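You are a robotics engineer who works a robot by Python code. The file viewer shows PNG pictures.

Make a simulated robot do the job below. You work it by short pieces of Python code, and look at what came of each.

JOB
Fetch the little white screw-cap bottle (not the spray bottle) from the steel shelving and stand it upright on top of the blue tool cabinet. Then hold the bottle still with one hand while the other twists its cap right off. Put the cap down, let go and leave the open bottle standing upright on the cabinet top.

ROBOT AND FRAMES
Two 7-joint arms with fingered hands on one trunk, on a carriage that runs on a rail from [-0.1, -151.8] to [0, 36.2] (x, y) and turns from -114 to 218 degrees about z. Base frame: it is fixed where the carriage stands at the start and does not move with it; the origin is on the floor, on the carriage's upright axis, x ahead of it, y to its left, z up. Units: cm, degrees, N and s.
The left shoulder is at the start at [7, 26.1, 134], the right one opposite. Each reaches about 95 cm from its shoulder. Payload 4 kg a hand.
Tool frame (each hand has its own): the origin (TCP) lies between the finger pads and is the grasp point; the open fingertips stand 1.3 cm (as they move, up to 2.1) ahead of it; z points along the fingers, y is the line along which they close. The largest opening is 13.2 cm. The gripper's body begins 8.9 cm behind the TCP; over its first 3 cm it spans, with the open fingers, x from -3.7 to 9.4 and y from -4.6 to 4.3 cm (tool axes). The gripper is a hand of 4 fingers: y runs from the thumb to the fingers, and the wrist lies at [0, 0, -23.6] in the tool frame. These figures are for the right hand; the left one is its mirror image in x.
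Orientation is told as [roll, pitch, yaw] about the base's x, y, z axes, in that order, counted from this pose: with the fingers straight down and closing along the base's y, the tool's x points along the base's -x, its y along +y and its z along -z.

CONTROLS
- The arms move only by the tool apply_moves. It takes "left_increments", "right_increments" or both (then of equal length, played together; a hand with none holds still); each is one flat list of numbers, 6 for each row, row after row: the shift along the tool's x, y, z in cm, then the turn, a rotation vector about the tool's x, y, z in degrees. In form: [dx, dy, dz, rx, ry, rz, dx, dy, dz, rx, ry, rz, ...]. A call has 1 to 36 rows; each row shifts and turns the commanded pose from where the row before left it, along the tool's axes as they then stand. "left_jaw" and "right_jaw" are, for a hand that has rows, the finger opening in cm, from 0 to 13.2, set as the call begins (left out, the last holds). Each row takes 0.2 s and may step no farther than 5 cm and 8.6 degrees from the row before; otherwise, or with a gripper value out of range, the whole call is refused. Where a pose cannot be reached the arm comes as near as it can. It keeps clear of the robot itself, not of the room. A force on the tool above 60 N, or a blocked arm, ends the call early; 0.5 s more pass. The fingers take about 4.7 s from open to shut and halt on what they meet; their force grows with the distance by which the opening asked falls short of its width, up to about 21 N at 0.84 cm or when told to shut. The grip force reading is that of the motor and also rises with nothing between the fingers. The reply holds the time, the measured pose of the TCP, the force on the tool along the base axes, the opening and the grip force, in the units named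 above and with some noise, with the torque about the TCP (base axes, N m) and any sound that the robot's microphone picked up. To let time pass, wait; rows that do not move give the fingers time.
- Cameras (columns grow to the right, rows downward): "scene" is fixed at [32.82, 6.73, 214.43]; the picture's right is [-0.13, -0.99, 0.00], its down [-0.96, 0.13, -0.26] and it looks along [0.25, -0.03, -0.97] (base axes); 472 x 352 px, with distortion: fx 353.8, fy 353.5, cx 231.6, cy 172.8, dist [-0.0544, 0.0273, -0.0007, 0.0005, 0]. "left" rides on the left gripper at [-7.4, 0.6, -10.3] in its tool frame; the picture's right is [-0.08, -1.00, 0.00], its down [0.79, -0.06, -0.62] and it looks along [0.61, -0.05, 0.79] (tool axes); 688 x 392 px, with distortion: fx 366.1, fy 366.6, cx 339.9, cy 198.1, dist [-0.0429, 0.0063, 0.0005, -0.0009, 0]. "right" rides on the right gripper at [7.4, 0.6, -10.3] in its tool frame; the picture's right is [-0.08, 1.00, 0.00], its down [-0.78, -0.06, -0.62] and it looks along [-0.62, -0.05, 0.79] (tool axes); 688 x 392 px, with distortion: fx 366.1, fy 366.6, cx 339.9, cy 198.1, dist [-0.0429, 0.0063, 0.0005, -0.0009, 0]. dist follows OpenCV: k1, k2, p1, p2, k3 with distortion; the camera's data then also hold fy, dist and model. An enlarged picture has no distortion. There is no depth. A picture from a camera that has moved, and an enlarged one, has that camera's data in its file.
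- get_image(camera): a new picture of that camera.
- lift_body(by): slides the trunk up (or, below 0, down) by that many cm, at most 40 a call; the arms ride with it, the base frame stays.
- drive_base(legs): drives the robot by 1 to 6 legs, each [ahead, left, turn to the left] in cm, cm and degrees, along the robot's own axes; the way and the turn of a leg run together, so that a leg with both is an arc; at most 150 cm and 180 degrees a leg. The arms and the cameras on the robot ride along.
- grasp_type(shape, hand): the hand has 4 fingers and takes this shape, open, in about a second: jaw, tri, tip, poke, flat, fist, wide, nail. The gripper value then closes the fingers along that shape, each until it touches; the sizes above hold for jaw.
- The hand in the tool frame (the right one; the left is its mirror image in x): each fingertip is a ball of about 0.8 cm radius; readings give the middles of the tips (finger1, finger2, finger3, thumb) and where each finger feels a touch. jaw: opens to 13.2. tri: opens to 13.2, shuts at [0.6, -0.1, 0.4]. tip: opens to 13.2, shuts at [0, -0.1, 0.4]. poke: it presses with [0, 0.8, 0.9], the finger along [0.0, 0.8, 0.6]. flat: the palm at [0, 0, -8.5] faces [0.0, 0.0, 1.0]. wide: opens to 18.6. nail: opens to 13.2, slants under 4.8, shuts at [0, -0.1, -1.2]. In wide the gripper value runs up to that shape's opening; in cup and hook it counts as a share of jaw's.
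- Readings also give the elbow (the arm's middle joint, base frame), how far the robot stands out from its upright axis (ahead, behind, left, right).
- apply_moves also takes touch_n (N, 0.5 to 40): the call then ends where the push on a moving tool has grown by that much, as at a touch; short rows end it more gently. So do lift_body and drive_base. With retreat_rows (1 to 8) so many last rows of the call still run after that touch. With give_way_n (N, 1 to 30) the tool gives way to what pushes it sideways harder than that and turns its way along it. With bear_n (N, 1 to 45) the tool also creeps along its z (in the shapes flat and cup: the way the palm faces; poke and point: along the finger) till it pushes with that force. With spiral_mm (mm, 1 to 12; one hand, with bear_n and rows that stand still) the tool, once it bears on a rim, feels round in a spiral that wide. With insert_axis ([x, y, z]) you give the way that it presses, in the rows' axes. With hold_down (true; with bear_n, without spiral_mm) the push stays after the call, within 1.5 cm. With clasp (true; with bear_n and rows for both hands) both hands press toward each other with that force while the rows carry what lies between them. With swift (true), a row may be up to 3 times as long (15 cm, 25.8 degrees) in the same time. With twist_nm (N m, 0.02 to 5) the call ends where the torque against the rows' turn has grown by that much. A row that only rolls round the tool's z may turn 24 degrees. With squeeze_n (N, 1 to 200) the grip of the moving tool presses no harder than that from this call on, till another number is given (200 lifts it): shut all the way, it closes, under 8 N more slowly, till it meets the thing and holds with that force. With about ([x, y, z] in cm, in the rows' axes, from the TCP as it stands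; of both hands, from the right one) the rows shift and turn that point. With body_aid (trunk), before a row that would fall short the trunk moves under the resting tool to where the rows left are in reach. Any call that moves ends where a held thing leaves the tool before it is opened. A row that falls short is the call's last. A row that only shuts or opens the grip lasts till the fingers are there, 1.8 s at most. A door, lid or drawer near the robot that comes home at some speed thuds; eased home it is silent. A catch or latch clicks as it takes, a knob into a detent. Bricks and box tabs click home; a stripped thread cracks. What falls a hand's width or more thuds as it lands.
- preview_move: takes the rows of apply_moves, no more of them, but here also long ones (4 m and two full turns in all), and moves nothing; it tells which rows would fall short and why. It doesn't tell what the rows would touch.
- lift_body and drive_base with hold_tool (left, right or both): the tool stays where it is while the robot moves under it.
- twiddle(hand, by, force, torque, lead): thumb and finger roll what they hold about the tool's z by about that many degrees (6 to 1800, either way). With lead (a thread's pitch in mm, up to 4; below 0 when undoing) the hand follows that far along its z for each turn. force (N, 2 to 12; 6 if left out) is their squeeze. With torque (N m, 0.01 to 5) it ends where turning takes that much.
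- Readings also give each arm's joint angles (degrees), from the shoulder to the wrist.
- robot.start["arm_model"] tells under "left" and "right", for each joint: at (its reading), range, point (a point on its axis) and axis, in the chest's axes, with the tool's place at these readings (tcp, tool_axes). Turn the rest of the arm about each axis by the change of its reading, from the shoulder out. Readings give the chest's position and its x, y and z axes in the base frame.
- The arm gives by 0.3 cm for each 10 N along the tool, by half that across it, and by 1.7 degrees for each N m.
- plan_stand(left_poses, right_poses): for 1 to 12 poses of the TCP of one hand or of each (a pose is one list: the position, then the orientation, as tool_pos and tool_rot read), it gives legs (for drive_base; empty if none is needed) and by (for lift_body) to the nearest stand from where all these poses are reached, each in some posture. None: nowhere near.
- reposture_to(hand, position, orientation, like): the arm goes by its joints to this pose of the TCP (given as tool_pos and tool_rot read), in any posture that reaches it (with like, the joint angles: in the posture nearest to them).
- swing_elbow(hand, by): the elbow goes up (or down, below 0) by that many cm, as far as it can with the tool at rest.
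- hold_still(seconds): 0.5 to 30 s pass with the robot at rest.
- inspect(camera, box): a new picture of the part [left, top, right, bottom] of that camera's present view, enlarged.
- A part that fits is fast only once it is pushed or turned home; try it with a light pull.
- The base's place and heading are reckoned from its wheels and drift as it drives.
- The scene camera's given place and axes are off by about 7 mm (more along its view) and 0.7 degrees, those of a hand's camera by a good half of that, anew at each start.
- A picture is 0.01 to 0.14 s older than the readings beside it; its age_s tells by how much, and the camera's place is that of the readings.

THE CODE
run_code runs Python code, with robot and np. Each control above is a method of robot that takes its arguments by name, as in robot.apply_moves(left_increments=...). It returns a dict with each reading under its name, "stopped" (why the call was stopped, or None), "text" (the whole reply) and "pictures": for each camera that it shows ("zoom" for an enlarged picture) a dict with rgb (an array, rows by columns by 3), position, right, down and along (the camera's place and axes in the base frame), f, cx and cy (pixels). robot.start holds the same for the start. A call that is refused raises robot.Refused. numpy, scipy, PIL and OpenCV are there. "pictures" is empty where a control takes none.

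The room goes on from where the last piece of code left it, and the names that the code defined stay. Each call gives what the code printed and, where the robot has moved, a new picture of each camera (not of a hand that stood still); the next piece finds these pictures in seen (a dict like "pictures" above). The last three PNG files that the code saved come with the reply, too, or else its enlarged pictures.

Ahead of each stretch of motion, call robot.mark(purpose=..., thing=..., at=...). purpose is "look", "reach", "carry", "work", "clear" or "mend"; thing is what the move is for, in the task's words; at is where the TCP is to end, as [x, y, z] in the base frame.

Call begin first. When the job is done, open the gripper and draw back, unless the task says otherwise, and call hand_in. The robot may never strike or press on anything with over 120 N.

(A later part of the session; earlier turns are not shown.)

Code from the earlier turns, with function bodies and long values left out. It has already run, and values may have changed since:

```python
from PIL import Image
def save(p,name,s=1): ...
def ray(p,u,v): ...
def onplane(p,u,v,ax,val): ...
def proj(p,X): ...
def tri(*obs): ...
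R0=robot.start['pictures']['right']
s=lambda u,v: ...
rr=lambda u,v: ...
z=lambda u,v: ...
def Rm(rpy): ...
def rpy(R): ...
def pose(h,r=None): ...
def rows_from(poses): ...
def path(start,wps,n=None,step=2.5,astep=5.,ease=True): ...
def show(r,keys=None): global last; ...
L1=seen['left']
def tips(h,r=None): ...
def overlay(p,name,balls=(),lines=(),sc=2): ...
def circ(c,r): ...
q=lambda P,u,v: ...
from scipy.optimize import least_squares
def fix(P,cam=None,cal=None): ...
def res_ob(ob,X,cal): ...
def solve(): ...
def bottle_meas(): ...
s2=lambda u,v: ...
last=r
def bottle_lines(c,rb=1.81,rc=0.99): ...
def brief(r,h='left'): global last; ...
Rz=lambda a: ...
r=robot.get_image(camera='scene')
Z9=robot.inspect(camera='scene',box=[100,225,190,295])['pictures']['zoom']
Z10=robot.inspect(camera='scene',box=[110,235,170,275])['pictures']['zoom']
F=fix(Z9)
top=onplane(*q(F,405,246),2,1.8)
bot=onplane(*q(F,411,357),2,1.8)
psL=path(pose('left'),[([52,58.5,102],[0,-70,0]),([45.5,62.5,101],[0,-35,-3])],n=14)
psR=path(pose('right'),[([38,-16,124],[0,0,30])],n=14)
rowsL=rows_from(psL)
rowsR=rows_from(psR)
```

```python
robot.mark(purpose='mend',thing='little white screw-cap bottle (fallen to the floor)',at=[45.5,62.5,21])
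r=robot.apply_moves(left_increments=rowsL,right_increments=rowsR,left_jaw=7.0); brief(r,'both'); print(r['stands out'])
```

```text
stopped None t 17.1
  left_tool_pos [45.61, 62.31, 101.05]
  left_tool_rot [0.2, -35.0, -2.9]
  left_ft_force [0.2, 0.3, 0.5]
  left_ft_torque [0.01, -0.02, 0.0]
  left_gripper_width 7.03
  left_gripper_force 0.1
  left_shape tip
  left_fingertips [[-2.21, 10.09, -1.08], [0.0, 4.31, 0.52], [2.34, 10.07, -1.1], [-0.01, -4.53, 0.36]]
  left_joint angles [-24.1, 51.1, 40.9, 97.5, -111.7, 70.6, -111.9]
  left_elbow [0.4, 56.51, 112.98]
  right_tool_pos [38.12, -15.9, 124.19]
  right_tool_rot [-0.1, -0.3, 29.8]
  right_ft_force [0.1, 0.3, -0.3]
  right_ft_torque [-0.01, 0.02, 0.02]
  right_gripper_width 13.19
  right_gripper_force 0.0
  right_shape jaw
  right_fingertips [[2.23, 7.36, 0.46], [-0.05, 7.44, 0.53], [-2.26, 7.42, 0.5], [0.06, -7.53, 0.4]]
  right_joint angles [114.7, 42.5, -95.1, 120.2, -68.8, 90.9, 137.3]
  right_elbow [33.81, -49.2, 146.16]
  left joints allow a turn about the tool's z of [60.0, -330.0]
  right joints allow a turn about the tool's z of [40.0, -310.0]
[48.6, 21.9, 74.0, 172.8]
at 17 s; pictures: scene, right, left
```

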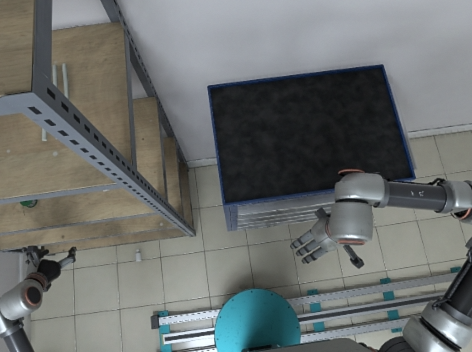

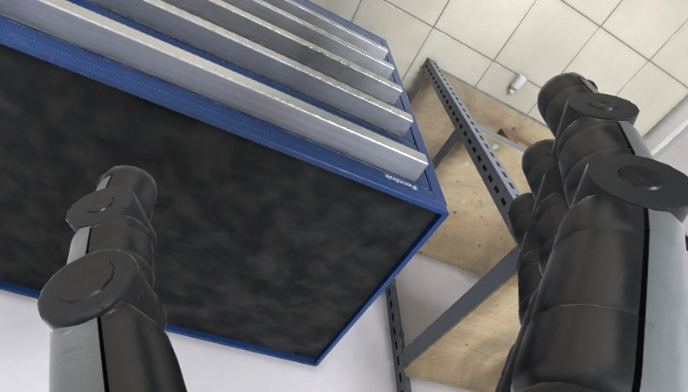

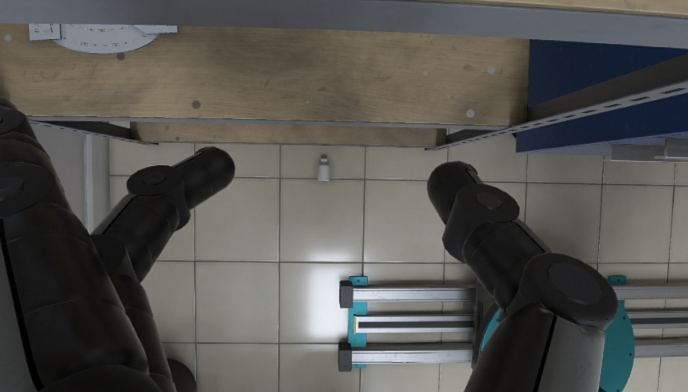

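```python
R4=seen['right'];R4['cam']='right';S4=seen['scene'];S4['cam']='scene';L4=seen['left'];L4['cam']='left'
ZR4=robot.inspect(camera='right',box=[370,150,490,260])['pictures']['zoom'];ZR4['cam']='right'
ZS4=robot.inspect(camera='scene',box=[200,180,260,225])['pictures']['zoom'];ZS4['cam']='scene'
ZR4b=robot.inspect(camera='right',box=[420,55,560,165])['pictures']['zoom'];ZR4b['cam']='right'
save(ZR4,'a.png',2);save(ZS4,'b.png',2);save(ZR4b,'c.png',2)
robot.mark(purpose='mend',thing='little white screw-cap bottle (fallen to the floor)',at=[45.5,62.5,21])
r=robot.grasp_type(shape='jaw',hand='left'); print(r['stopped'],r['stands out'])
r=robot.lift_body(by=-40); print(r['stopped'],r['left_tool_pos'],r['right_tool_pos'])
if r['stopped'] is None:
    r=robot.lift_body(by=-40)
brief(r,'both')
```

```text
None [49.3, 21.8, 74.0, 172.8]
None [45.67, 62.44, 61.07] [37.99, -15.95, 84.18]
stopped None t 28.7
  left_tool_pos [45.62, 62.37, 21.19]
  left_tool_rot [0.2, -35.0, -2.9]
  left_ft_force [0.0, 0.2, 0.1]
  left_ft_torque [0.05, 0.0, -0.04]
  left_gripper_width 13.2
  left_gripper_force 0.0
  left_shape jaw
  left_fingertips [[-2.32, 7.37, 0.53], [0.04, 7.36, 0.59], [2.29, 7.41, 0.52], [-0.03, -7.62, 0.36]]
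  left_joint angles [-23.7, 50.9, 41.2, 97.5, -111.9, 71.1, -112.1]
  left_elbow [0.4, 56.39, 32.88]
  right_tool_pos [38.07, -15.92, 44.16]
  right_tool_rot [-0.1, -0.3, 29.8]
  right_ft_force [0.2, -0.5, 0.3]
  right_ft_torque [-0.02, -0.01, 0.01]
  right_gripper_width 13.19
  right_gripper_force 0.1
  right_shape jaw
  right_fingertips [[2.23, 7.36, 0.46], [-0.05, 7.44, 0.53], [-2.26, 7.42, 0.5], [0.06, -7.53, 0.4]]
  right_joint angles [115.2, 42.4, -95.7, 120.2, -68.6, 90.6, 137.2]
  right_elbow [34.12, -49.09, 66.4]
at 29 s; pictures: scene, right, left, a.png, b.png, c.png
```

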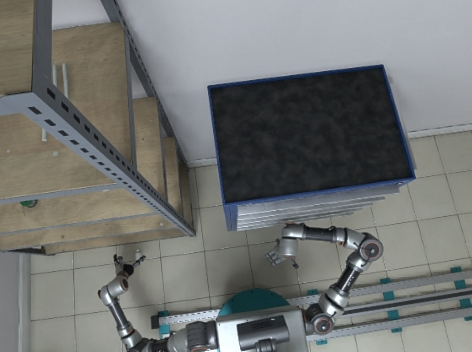

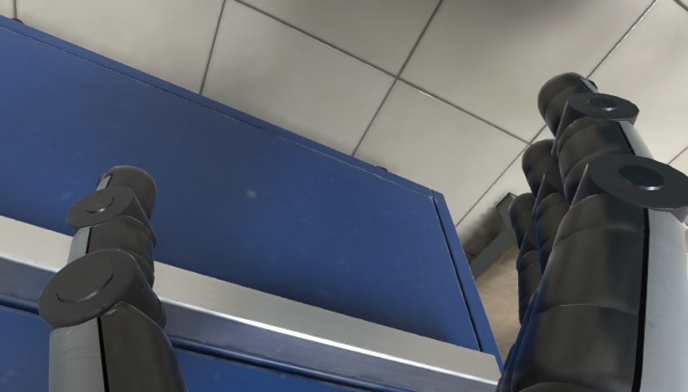

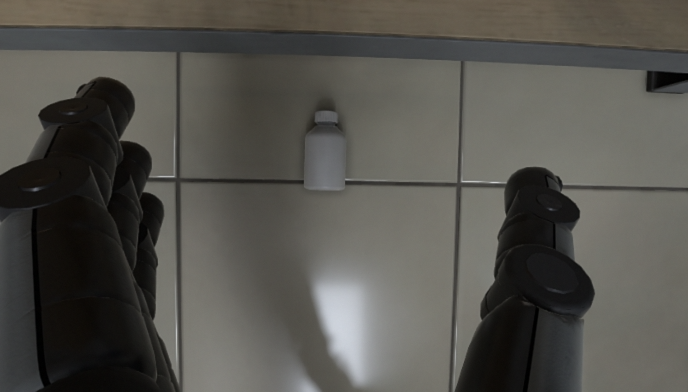

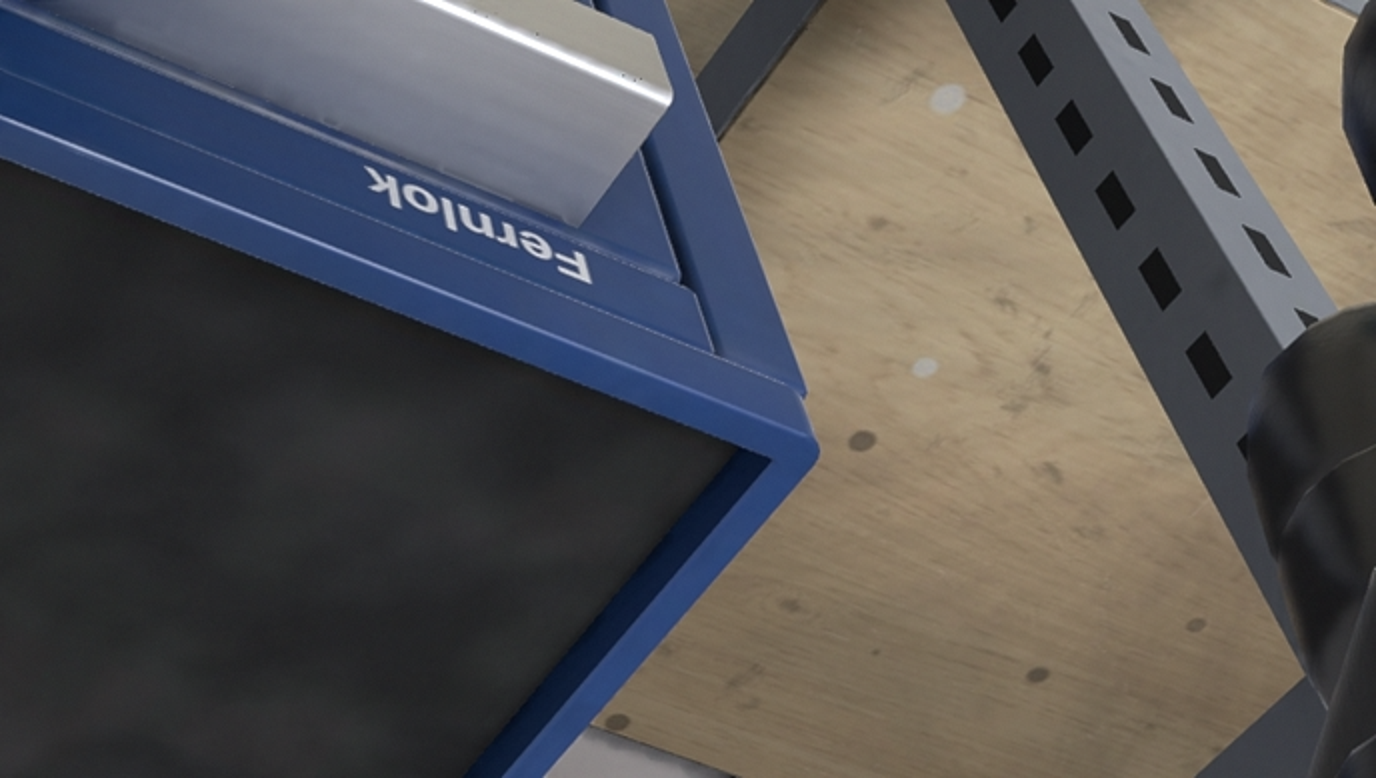

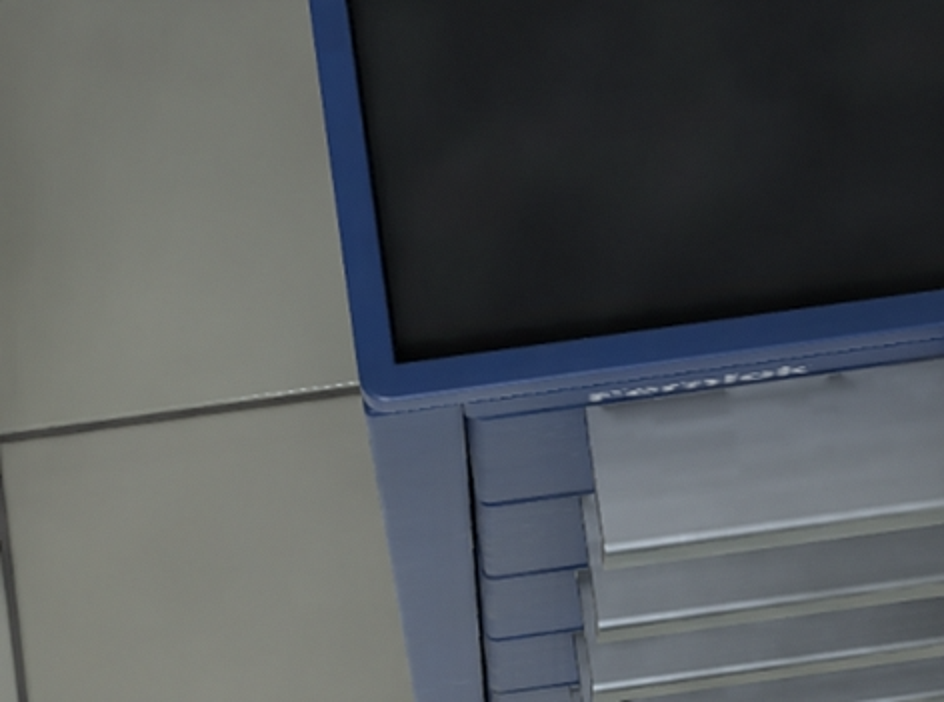

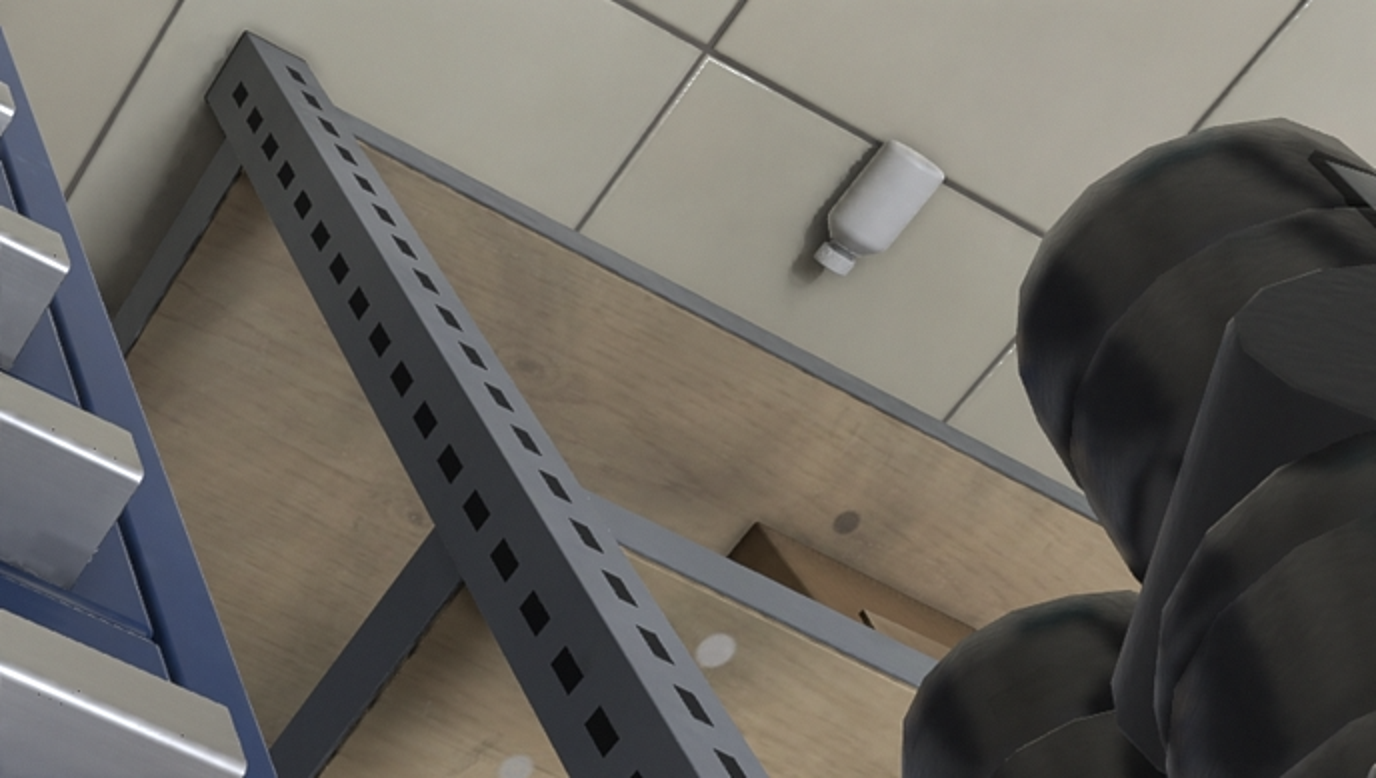

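```python
L5=seen['left'];L5['cam']='left'
Z11=robot.inspect(camera='left',box=[170,10,480,200])['pictures']['zoom'];Z11['cam']='left'
im=np.clip(Z11['rgb'].astype(float)*1.7,0,255).astype('uint8'); Image.fromarray(im).resize((im.shape[1]*2,im.shape[0]*2),Image.BICUBIC).save('a.png')
F=fix(L5)
print('bottle',onplane(F,326,111,2,1.8),onplane(F,324.5,190,2,1.8))
print('tile',onplane(F,178,179,2,0),onplane(F,460,184,2,0))
print('shelf edge top',onplane(F,326,32,0,55.2),'beam bottom',onplane(F,326,55,0,55.2))
print('box',onplane(*q(fix(ZR4b),757,523),2,10),onplane(*q(fix(ZR4b),975,628),2,10),'edge',onplane(*q(fix(ZR4b),800,370),0,55.2))
print('cab inner corner',tri(q(fix(ZR4),772,459),q(fix(ZS4),395,363),q(fix(R0),722,5)))
X,_=tri(q(fix(ZR4),772,459),q(fix(ZS4),395,363),q(fix(R0),722,5))
print('mat',onplane(*q(fix(ZR4),735,448),1,X[1]),onplane(*q(fix(ZR4),468,775),1,X[1]),'rim',onplane(*q(fix(ZR4),772,459),1,X[1]))
print('handle',tri(q(fix(ZR4),670,98),q(fix(ZS4),604,553)))
Z12=robot.inspect(camera='scene',box=[100,238,160,283])['pictures']['zoom'];Z12['cam']='scene'
overlay(fix(Z12),'b.png',[(t,0.8) for t in tips('left')]+[(fix(L5)['position'],1.0)])
```

```text
bottle [51.6  62.49  1.8 ] [44.73 62.51  1.8 ]
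tile [45.46 75.96  0.  ] [45.45 49.72  0.  ]
shelf edge top [55.2  62.59  9.98] beam bottom [55.2  62.57  5.5 ]
box [63.02 64.36 10.  ] [62.87 79.91 10.  ] edge [55.2  60.75  9.39]
cab inner corner (array([54.73,  7.57, 96.83]), [0.18013738722016973, 0.07295900366398768, 0.11240224152613282])
mat [55.29  7.57 95.77] [65.45  7.57 96.03] rim [54.49  7.57 96.94]
handle (array([50.57,  3.49, 92.55]), [0.10180626746053581, 0.1018062674605442])
at 29 s; pictures: a.png, b.png
```

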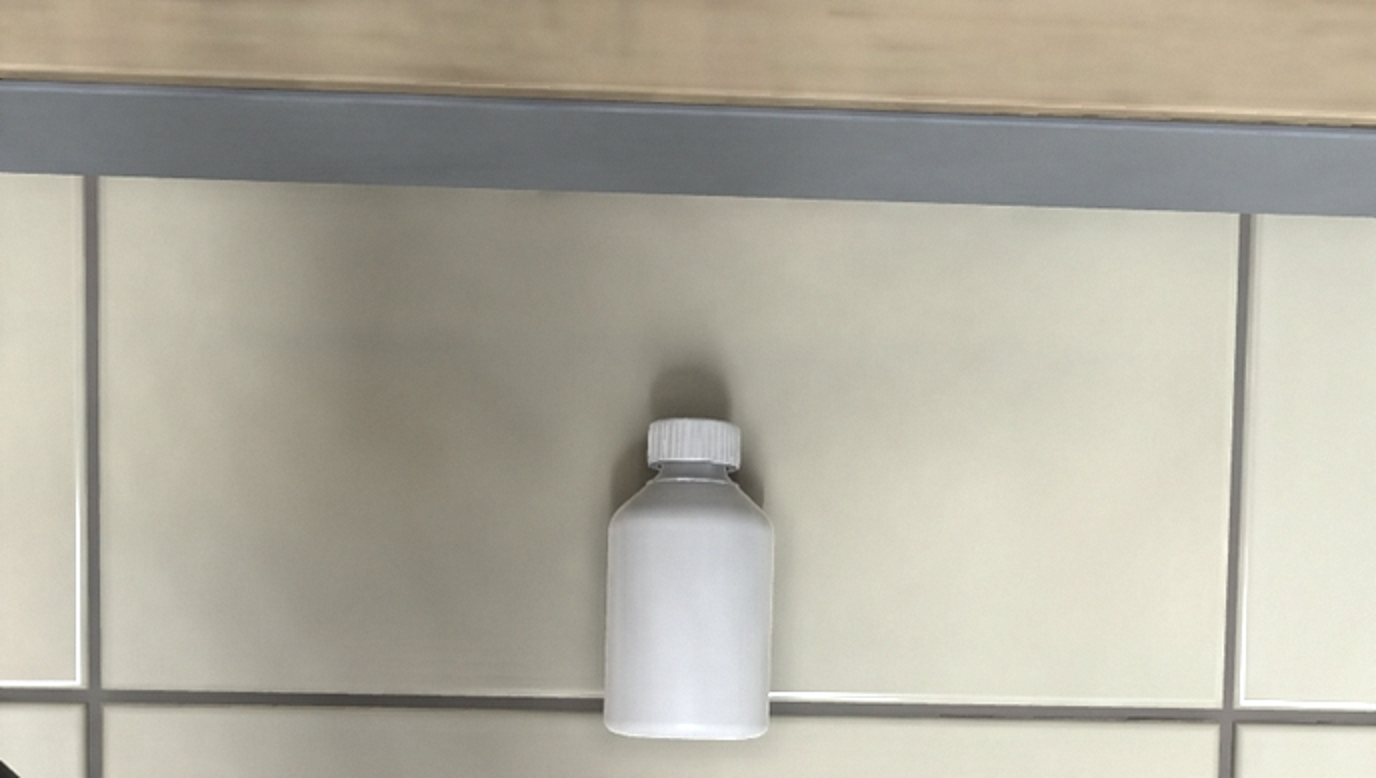

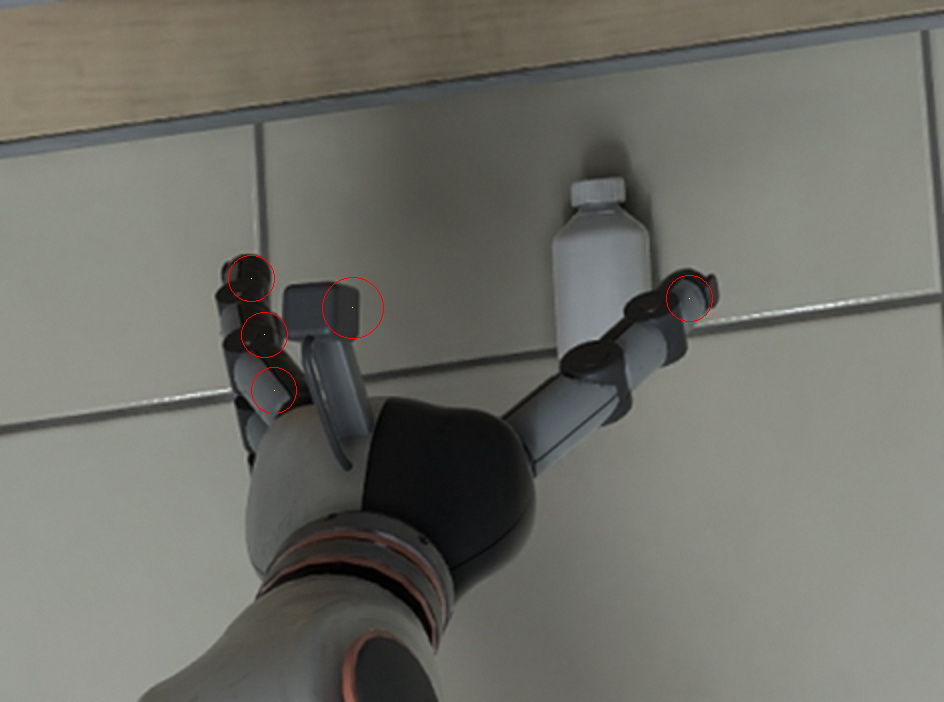

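```python
F=fix(Z11)
for uv in [(605,720),(770,725),(609,530),(774,535),(648,425),(741,427),(648,466),(741,468),(655,480)]: print(uv,onplane(*q(F,*uv),2,1.83))
for pit in (0,4,7):
    ps=path(pose('left'),[([47,62.5,10],[0,-12,-1]),([48.4,62.55,2.4],[0,pit,0])],n=16)
    print(pit,robot.preview_move(left_increments=rows_from(ps))['text'])
```

```text
(605, 720) [45.08 64.31  1.83]
(770, 725) [45.03 60.71  1.83]
(609, 530) [49.19 64.28  1.83]
(774, 535) [49.16 60.7   1.83]
(648, 425) [51.45 63.47  1.83]
(741, 427) [51.46 61.46  1.83]
(648, 466) [50.58 63.45  1.83]
(741, 468) [50.58 61.44  1.83]
(655, 480) [50.28 63.3   1.83]
0 every row is in reach
left fingertips at the last pose, as now bent (base frame): [[50.7, 69.9, 1.6], [48.4, 69.9, 1.6], [46.1, 70.0, 1.6], [48.3, 54.9, 1.9]]
4 every row is in reach
left fingertips at the last pose, as now bent (base frame): [[50.6, 69.9, 1.5], [48.3, 69.9, 1.6], [46.0, 69.9, 1.8], [48.3, 54.9, 1.9]]
7 every row is in reach
left fingertips at the last pose, as now bent (base frame): [[50.6, 69.9, 1.4], [48.3, 69.9, 1.6], [46.0, 70.0, 1.9], [48.3, 54.9, 1.9]]
at 29 s; pictures: scene
```

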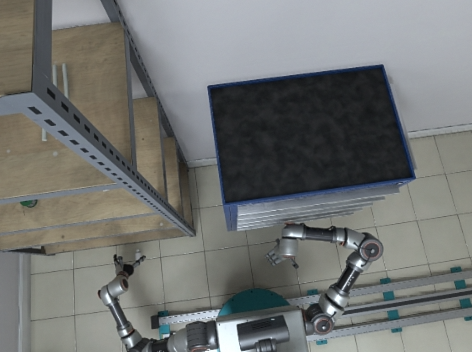

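```python
tgt=[48.4,62.5,2.3]
robot.mark(purpose='mend',thing='little white screw-cap bottle (fallen to the floor)',at=tgt)
ps=path(pose('left'),[([46.8,62.5,12],[0,-13,-1]),([48.3,62.5,5.0],[0,6,0])],n=15)
r=robot.apply_moves(left_increments=rows_from(ps),left_jaw=5.5); brief(r)
L6=r['pictures'].get('left')
if r['stopped'] is None:
    ps=path(pose('left'),[(tgt,[0,6,0])],n=4,ease=False)
    r=robot.apply_moves(left_increments=rows_from(ps),touch_n=4); brief(r)
def cyl_lines(base,axis,prof=((0.15,1.8),(4.35,1.8),(5.75,1.0),(6.62,1.0))):
    axis=np.array(axis,float);axis/=np.linalg.norm(axis);u=np.cross(axis,[0.3,0.5,0.81]);u/=np.linalg.norm(u);v=np.cross(axis,u);a=np.linspace(0,2*np.pi,60)
    return [np.array(base)+h*axis+r_*(np.outer(np.cos(a),u)+np.outer(np.sin(a),v)) for h,r_ in prof]
def zoom(cam,box,gain=1.0):
    Z=robot.inspect(camera=cam,box=box)['pictures']['zoom'];Z['cam']=cam
    Z['rgb']=np.clip(Z['rgb'].astype(float)*gain,0,255).astype('uint8');return Z
Z13=zoom('left',[190,85,480,280],1.5)
overlay(fix(Z13),'a.png',[(t,0.8) for t in tips('left')],cyl_lines([44.85,62.5,1.8],[1,0,0]))
```

```text
stopped None t 32.0
  left_tool_pos [48.21, 62.52, 4.82]
  left_tool_rot [-0.1, 5.8, -0.4]
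  left_ft_force [-0.7, 0.2, 0.2]
  left_ft_torque [0.01, -0.02, -0.04]
  left_gripper_width 5.44
  left_gripper_force 0.0
  left_shape jaw
  left_fingertips [[-2.28, 3.53, 0.54], [-0.02, 3.49, 0.47], [2.27, 3.48, 0.52], [-0.04, -3.73, 0.27]]
  left_joint angles [21.7, 52.1, -9.0, 57.9, -130.2, 90.3, -110.1]
  left_elbow [18.3, 55.01, 33.42]
  left joints allow a turn about the tool's z of [60.0, -290.0]
stopped None t 33.4
  left_tool_pos [48.3, 62.51, 2.41]
  left_tool_rot [0.0, 6.2, 0.0]
  left_ft_force [0.0, -0.2, -0.8]
  left_ft_torque [-0.02, -0.03, 0.01]
  left_gripper_width 5.44
  left_gripper_force 0.1
  left_shape jaw
  left_fingertips [[-2.28, 3.53, 0.54], [-0.02, 3.49, 0.47], [2.27, 3.48, 0.52], [-0.04, -3.73, 0.27]]
  left_joint angles [23.2, 50.1, -10.4, 53.4, -131.7, 87.6, -111.3]
  left_elbow [19.26, 54.34, 32.73]
  left joints allow a turn about the tool's z of [60.0, -290.0]
at 33 s; pictures: scene, left, a.png
```

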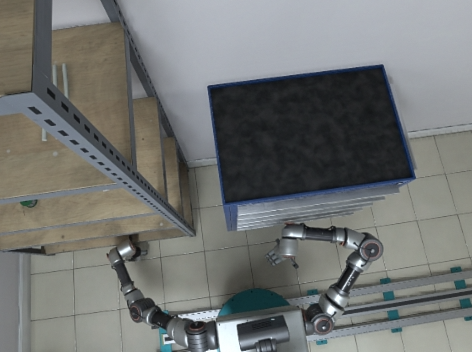

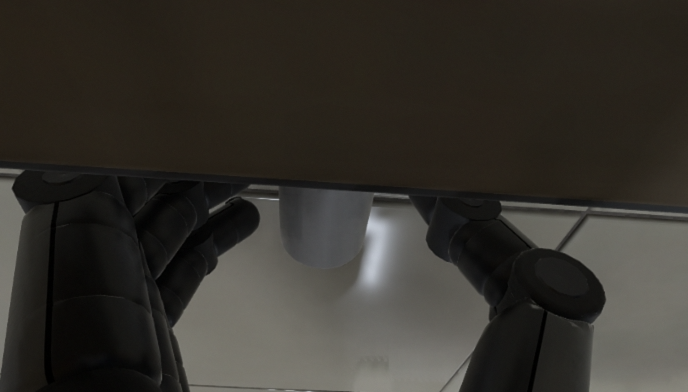

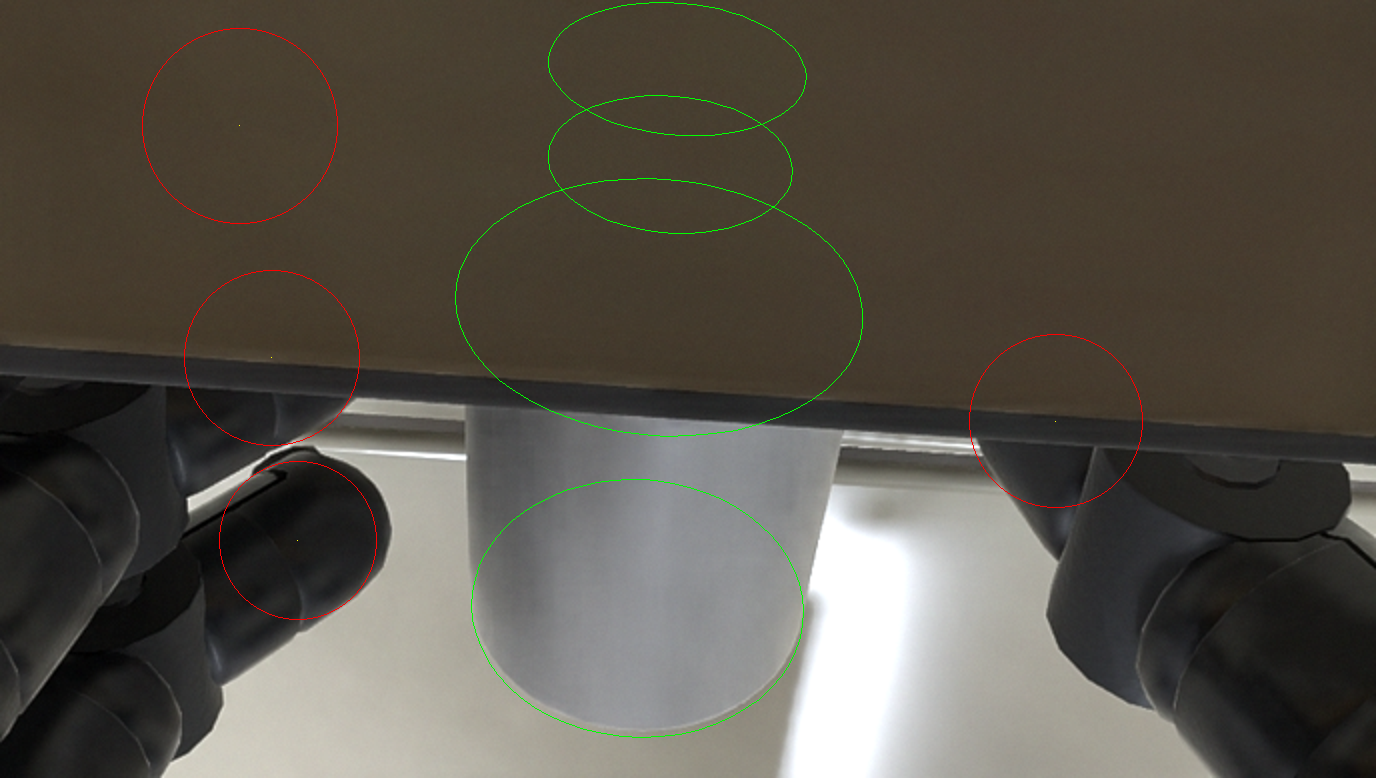

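```python
print('shelf edge',onplane(*q(fix(Z13),680,385),0,55.2))
r=robot.apply_moves(left_increments=[0,0,0.2,0,0,0]+[0]*6*2,left_jaw=0,squeeze_n=5); brief(r)
Z14=zoom('left',[190,85,480,280],1.5)
overlay(fix(Z14),'a.png',[(t,0.8) for t in tips('left')],cyl_lines([44.85,62.5,1.8],[1,0,0]))
```

```text
shelf edge [55.2  62.53  9.67]
stopped None t 34.5
  left_tool_pos [48.27, 62.41, 2.08]
  left_tool_rot [0.0, 6.2, 0.0]
  left_ft_force [-0.6, -0.5, 0.0]
  left_mean force [0.27, -0.03, 0.01]
  left_ft_torque [-0.02, 0.02, 0.02]
  left_gripper_width 3.27
  left_gripper_force 0.0
  left_shape jaw
  left_fingertips [[-2.32, 2.38, 0.55], [0.0, 2.38, 0.52], [2.3, 2.38, 0.47], [0.0, -2.74, 0.31]]
  left_touch [None, [-0.02, 1.71, 0.61], None, [-0.01, -1.77, 0.27]]
  left_joint angles [23.2, 50.0, -10.5, 53.1, -131.8, 87.3, -111.4]
  left_elbow [19.26, 54.34, 32.73]
  left joints allow a turn about the tool's z of [60.0, -290.0]
at 34 s; pictures: scene, left, a.png
```

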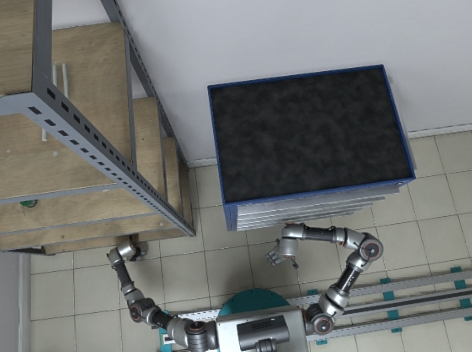

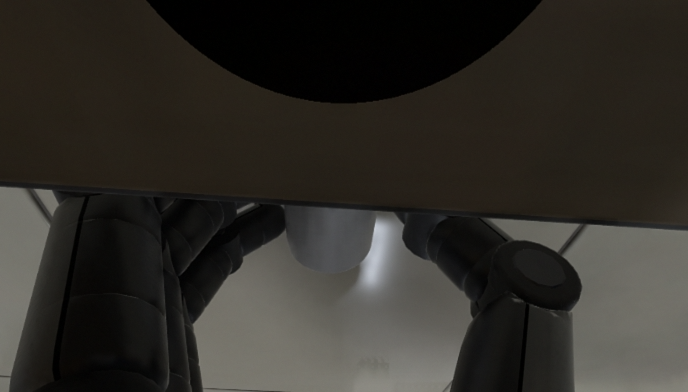

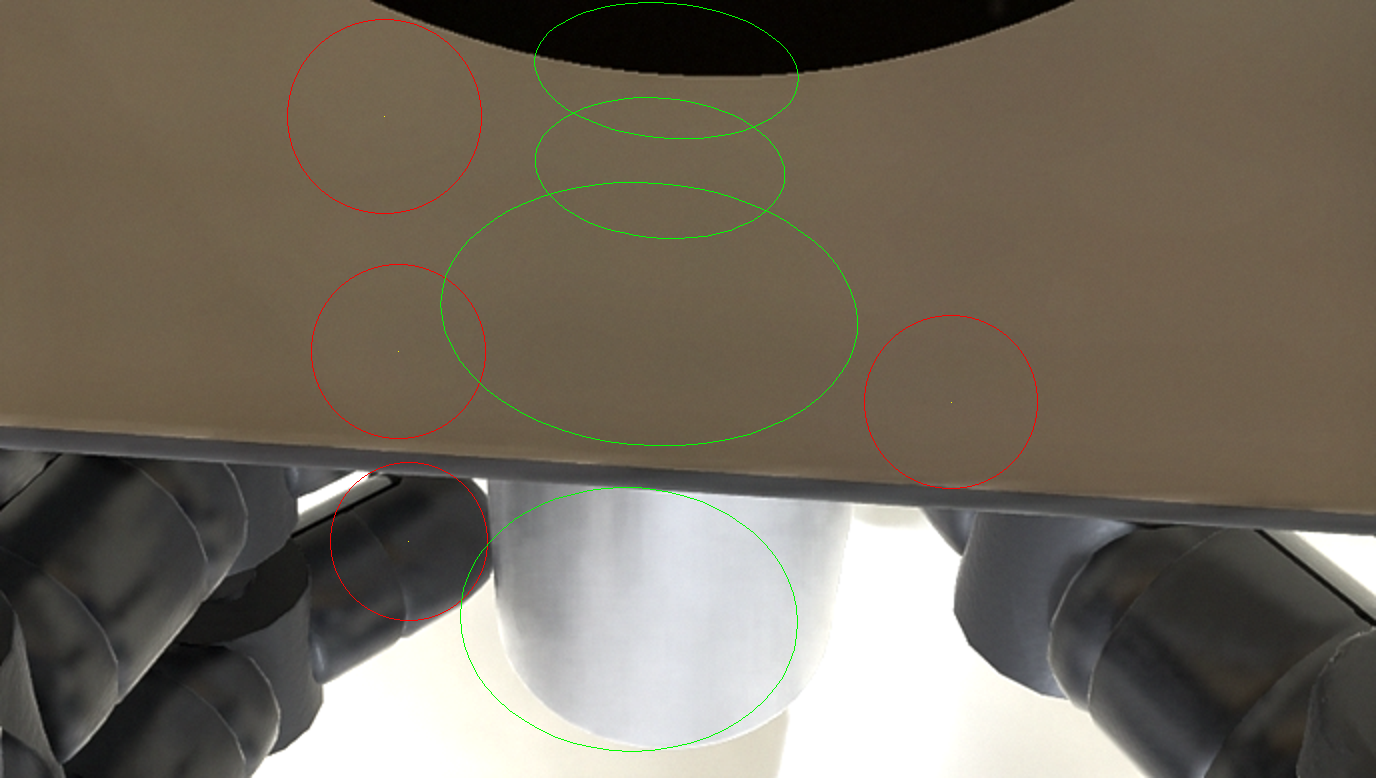

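```python
def grip(r,h='left'):
    global last
    last=r
    print(r['t'],r['stopped'],r[h+'_tool_pos'],r[h+'_tool_rot'],'w',r[h+'_gripper_width'],'F',r[h+'_gripper_force'],'\n   tips',r[h+'_fingertips'],'\n   touch',r.get(h+'_touch'),'\n   force',r.get(h+'_mean force',r[h+'_ft_force']),r[h+'_ft_torque'],r.get('heard'))
for i in range(2):
    r=robot.hold_still(seconds=0.8); grip(r)
```

```text
35.3 None [48.27, 62.41, 2.09] [0.0, 6.2, 0.0] w 2.93 F 4.7 
   tips [[-2.36, 1.59, 0.64], [-0.09, 2.52, 0.64], [2.33, 2.35, 0.58], [0.0, -2.74, 0.31]] 
   touch [[-2.31, 0.84, 0.32], None, None, [-0.03, -1.94, 0.25]] 
   force [-0.15, 0.13, 0.19] [-0.03, 0.01, -0.02] None
36.1 None [48.27, 62.4, 2.06] [0.0, 6.2, 0.0] w 2.95 F 4.7 
   tips [[-2.33, 1.57, 0.48], [0.08, 2.43, 0.45], [2.34, 2.28, 0.47], [0.01, -2.65, 0.28]] 
   touch [[-2.29, 0.87, 0.3], [-0.02, 1.68, 0.6], [2.27, 1.6, 0.62], [0.05, -1.84, 0.3]] 
   force [0.13, 0.18, -0.08] [-0.01, 0.0, -0.02] None
at 36 s; pictures: scene, left
```

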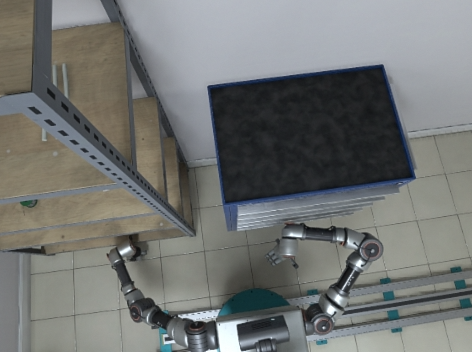

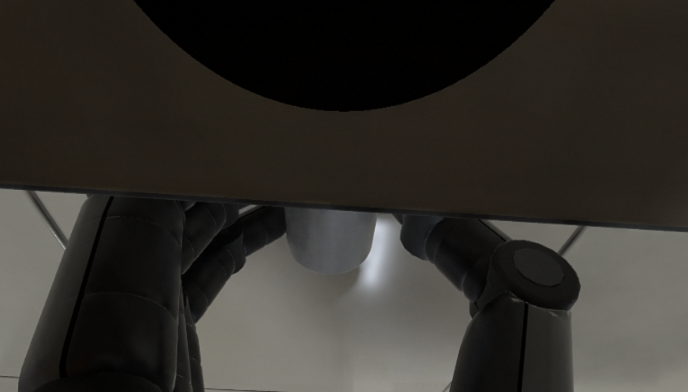

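```python
robot.mark(purpose='mend',thing='little white screw-cap bottle',at=[46.5,62.4,4.5])
ps=path(pose('left'),[([48.0,62.4,3.3],[0,5,0]),([46.5,62.4,4.5],[0,-3,0])],n=6)
r=robot.apply_moves(left_increments=rows_from(ps)); grip(r)
Za=zoom('left',[190,85,480,280],1.2)
r=robot.hold_still(seconds=1.5); grip(r)
Zb=zoom('left',[190,85,480,280],1.2)
save(Za,'a.png',2);save(Zb,'b.png',2)
```

```text
37.5 None [46.52, 62.44, 4.61] [-0.1, -2.7, 0.0] w 2.95 F 5.1 
   tips [[-2.33, 1.57, 0.48], [0.08, 2.43, 0.45], [2.34, 2.28, 0.47], [0.01, -2.65, 0.28]] 
   touch [[-2.34, 0.87, 0.3], [0.0, 1.69, 0.63], [2.31, 1.64, 0.52], [-0.02, -1.85, 0.35]] 
   force [0.4, -0.7, 0.8] [0.01, -0.03, 0.03] None
39.0 None [46.54, 62.46, 4.61] [-0.2, -2.7, 0.0] w 2.95 F 5.0 
   tips [[-2.33, 1.57, 0.48], [0.08, 2.43, 0.45], [2.34, 2.28, 0.47], [0.01, -2.65, 0.28]] 
   touch [[-2.33, 0.97, 0.29], [-0.01, 1.74, 0.56], [2.3, 1.56, 0.63], [0.04, -1.73, 0.31]] 
   force [0.02, -0.16, -0.16] [-0.02, -0.02, -0.04] None
at 39 s; pictures: scene, left, a.png, b.png
```

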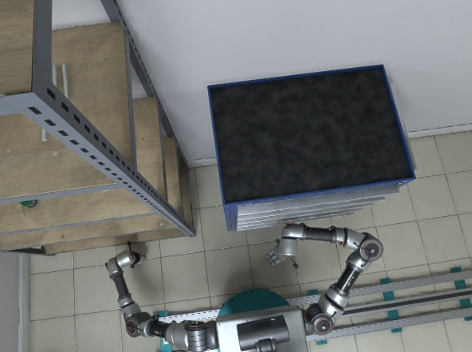

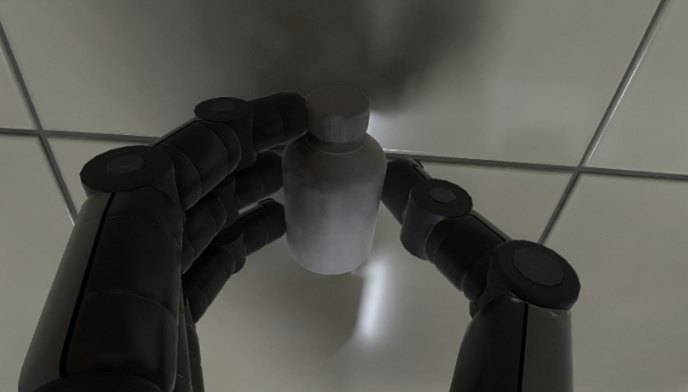

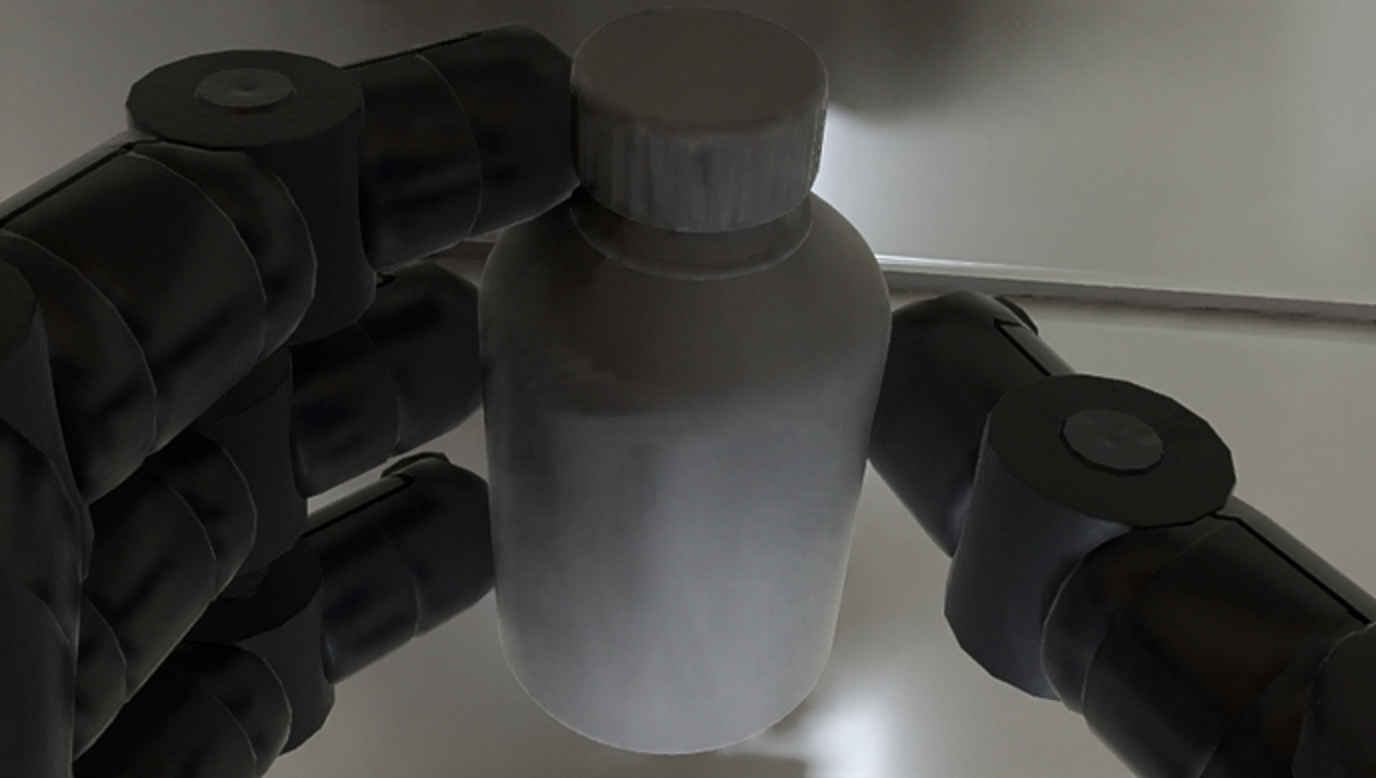

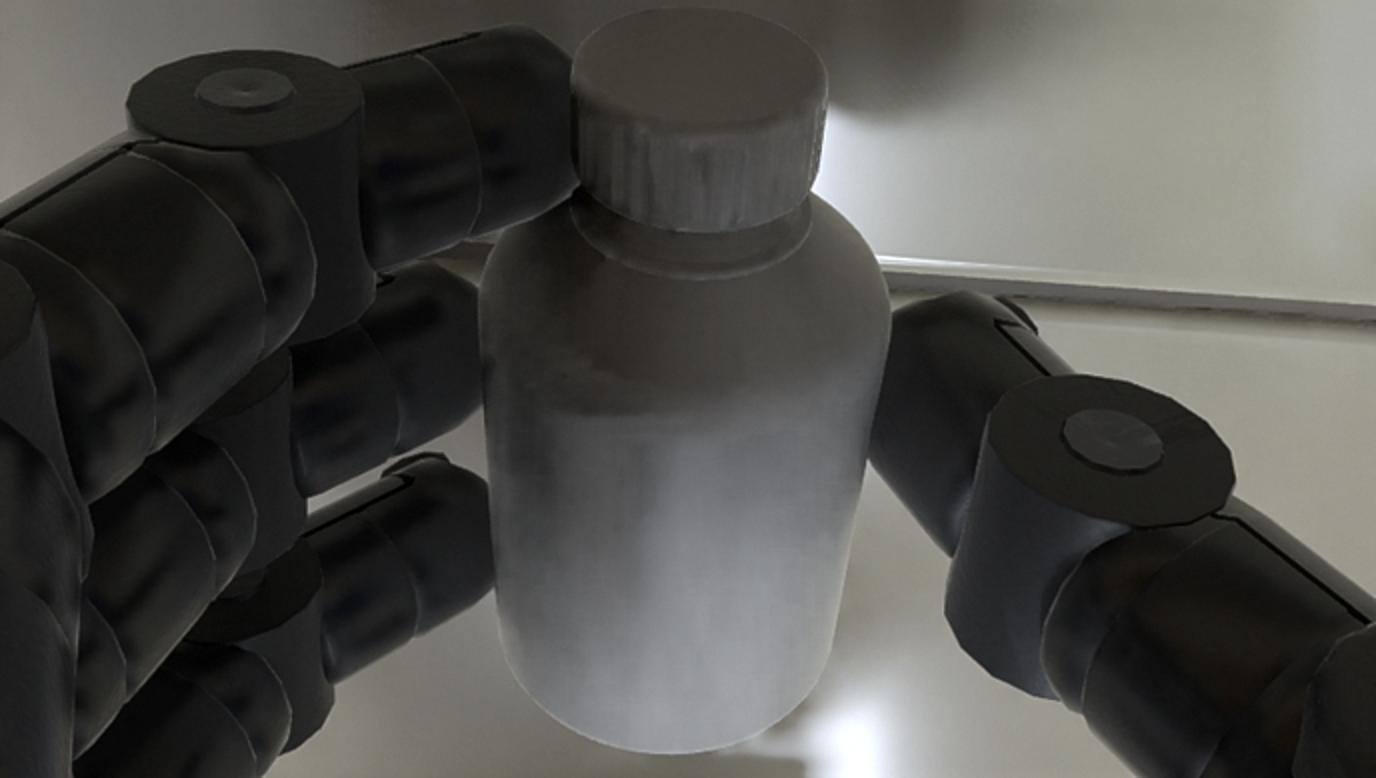

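```python
robot.mark(purpose='mend',thing='little white screw-cap bottle',at=[44,56,103])
ps=path(pose('left'),[([44,56,23],[0,-38,-5])],n=12)
r=robot.apply_moves(left_increments=rows_from(ps)); grip(r); print(r['stands out'])
if r['stopped'] is None and r['stands out'][0]<50.5:
    r=robot.lift_body(by=40); grip(r)
    if r['stopped'] is None:
        r=robot.lift_body(by=40); brief(r,'both')
```

```text
41.8 None [44.01, 55.95, 23.01] [0.4, -38.0, -4.8] w 3.01 F 5.2 
   tips [[-2.3, 1.5, 0.48], [-0.01, 2.31, 0.56], [2.34, 2.28, 0.47], [0.01, -2.65, 0.28]] 
   touch [[-2.25, 0.93, 0.33], [0.02, 1.65, 0.63], [2.29, 1.61, 0.65], [-0.01, -1.82, 0.24]] 
   force [-0.5, 0.3, 0.1] [0.02, 0.0, -0.03] None
[48.6, 21.9, 67.8, 172.8]
47.1 None [43.99, 56.0, 62.95] [0.6, -37.9, -4.8] w 3.05 F 5.0 
   tips [[-2.31, 1.56, 0.5], [-0.01, 2.31, 0.56], [2.34, 2.28, 0.47], [0.01, -2.65, 0.28]] 
   touch [[-2.22, 0.89, 0.35], [-0.03, 1.7, 0.5], [2.29, 1.57, 0.58], [-0.03, -1.8, 0.3]] 
   force [0.8, -0.3, -0.3] [-0.03, -0.02, 0.02] None
stopped None t 52.4
  left_tool_pos [44.13, 55.89, 103.01]
  left_tool_rot [0.6, -37.9, -4.8]
  left_ft_force [0.2, -0.3, 0.2]
  left_ft_torque [-0.01, -0.01, -0.02]
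  left_gripper_width 3.05
  left_gripper_force 4.6
  left_shape jaw
  left_fingertips [[-2.31, 1.56, 0.5], [-0.01, 2.31, 0.56], [2.34, 2.28, 0.47], [0.01, -2.65, 0.28]]
  left_touch [[-2.23, 0.81, 0.3], [0.0, 1.69, 0.46], [2.37, 1.68, 0.56], [-0.04, -1.81, 0.29]]
  left_joint angles [-30.7, 49.2, 43.3, 110.8, -112.6, 68.6, -104.1]
  left_elbow [-2.87, 55.73, 113.36]
  right_tool_pos [38.03, -16.02, 124.07]
  right_tool_rot [-0.1, -0.2, 29.8]
  right_ft_force [0.2, -0.2, 0.0]
  right_ft_torque [-0.03, -0.01, 0.0]
  right_gripper_width 13.19
  right_gripper_force 0.0
  right_shape jaw
  right_fingertips [[2.23, 7.36, 0.46], [-0.05, 7.44, 0.53], [-2.26, 7.42, 0.5], [0.06, -7.53, 0.4]]
  right_joint angles [115.1, 42.4, -95.8, 120.2, -68.6, 90.4, 137.2]
  right_elbow [33.87, -49.04, 146.19]
at 52 s; pictures: scene, right, left
```

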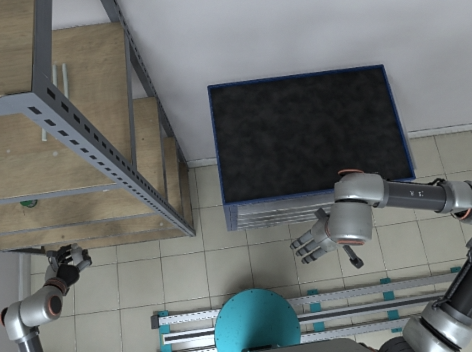

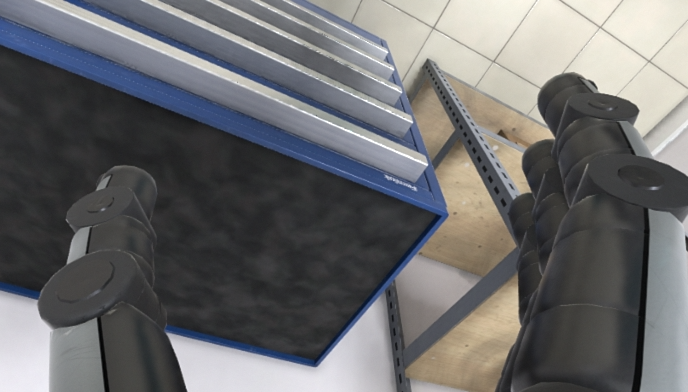

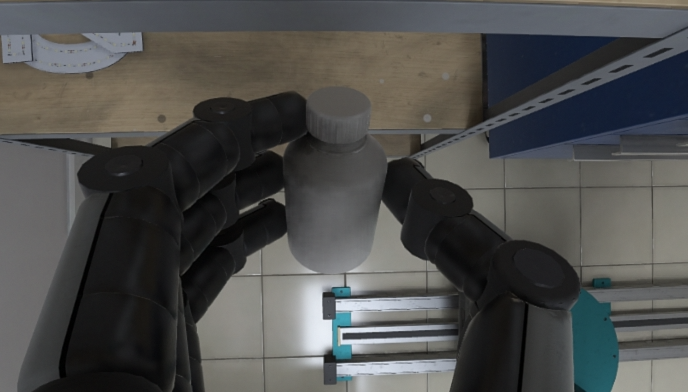

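```python
r5=last
Zc=zoom('left',[180,75,490,285],1.3)
def fit_bottle(P,side,capside,captop,basefront,x0,sc=2,fixed_axis=None):
    F=fix(P)
    def rays(L): return [ray(F,(u+.5)/sc-.5,(v+.5)/sc-.5) for u,v in L]
    b0,a0=np.array(x0[0],float),np.array(x0[1],float)
    e1=np.cross(a0,F['right']);e1/=np.linalg.norm(e1);e2=np.cross(a0,e1)
    def un(x):
        a=a0+(0 if fixed_axis else 1)*(x[3]*e1+x[4]*e2); return b0+x[:3],a/np.linalg.norm(a)
    def f(x):
        b,a=un(x);out=list(x[3:]*0.1)
        for L,rad in ((side,1.8),(capside,1.0)):
            for o,d in rays(L):
                n=np.cross(d,a);n/=np.linalg.norm(n);out.append(abs((o-b)@n)-rad)
        for L,h,rad in ((captop,6.6,0.98),(basefront,0.1,1.76)):
            for o,d in rays(L):
                c=b+h*a;X=o+d*((c-o)@a)/(d@a);out.append(0.7*(np.linalg.norm(X-c)-rad))
        return out
    so=least_squares(f,np.zeros(5));return un(so.x)+(so.fun,)
p,R=pose('left')
a0=-R@[0.994,0,0.108]; b0=p+R@[0,-0.1,0.45]-3.4*a0
overlay(fix(Zc),'a.png',[(t,0.8) for t in tips('left')],cyl_lines(b0,a0))
wps=[([45.5,40,105],[0,-58,-13]),([47,20,105.5],[0,-73,-23]),([55,1,105],[0,-78,-29]),([63.5,-8,103.8],[0,-78,-30]),([66.5,-10,101.3],[0,-78,-30])]
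psL=path(pose('left'),wps,n=32)
psR=path(pose('right'),[([66.5,-12,121],[0,0,15])],n=32)
rowsL=rows_from(psL);rowsR=rows_from(psR)
for rw in (rowsL,rowsR):
    a=np.array(rw).reshape(-1,6); print(np.linalg.norm(a[:,:3],axis=1).max(),np.linalg.norm(a[:,3:],axis=1).max())
print(robot.preview_move(left_increments=rowsL,right_increments=rowsR)['text'])
```

```text
3.0426955952421553 3.222411323898432
1.1860474670722776 0.6071164992895913
left hand would fall short: row 29, 30 (row 29: the arm would meet the robot's body; short by 1.0 cm and 0.0 degrees; another posture of the arm reaches the last pose; with body_aid the robot looks for a place from which the rows are in reach)
left fingertips at the last pose, as now bent (base frame): [[67.7, -9.1, 103.9], [67.7, -8.3, 101.6], [67.3, -8.1, 99.4], [65.1, -12.4, 101.7]]
right fingertips at the last pose, as now bent (base frame): [[62.4, -5.3, 120.4], [64.6, -4.7, 120.4], [66.8, -4.1, 120.4], [68.5, -19.1, 120.5]]
at 52 s; pictures: scene, a.png
```

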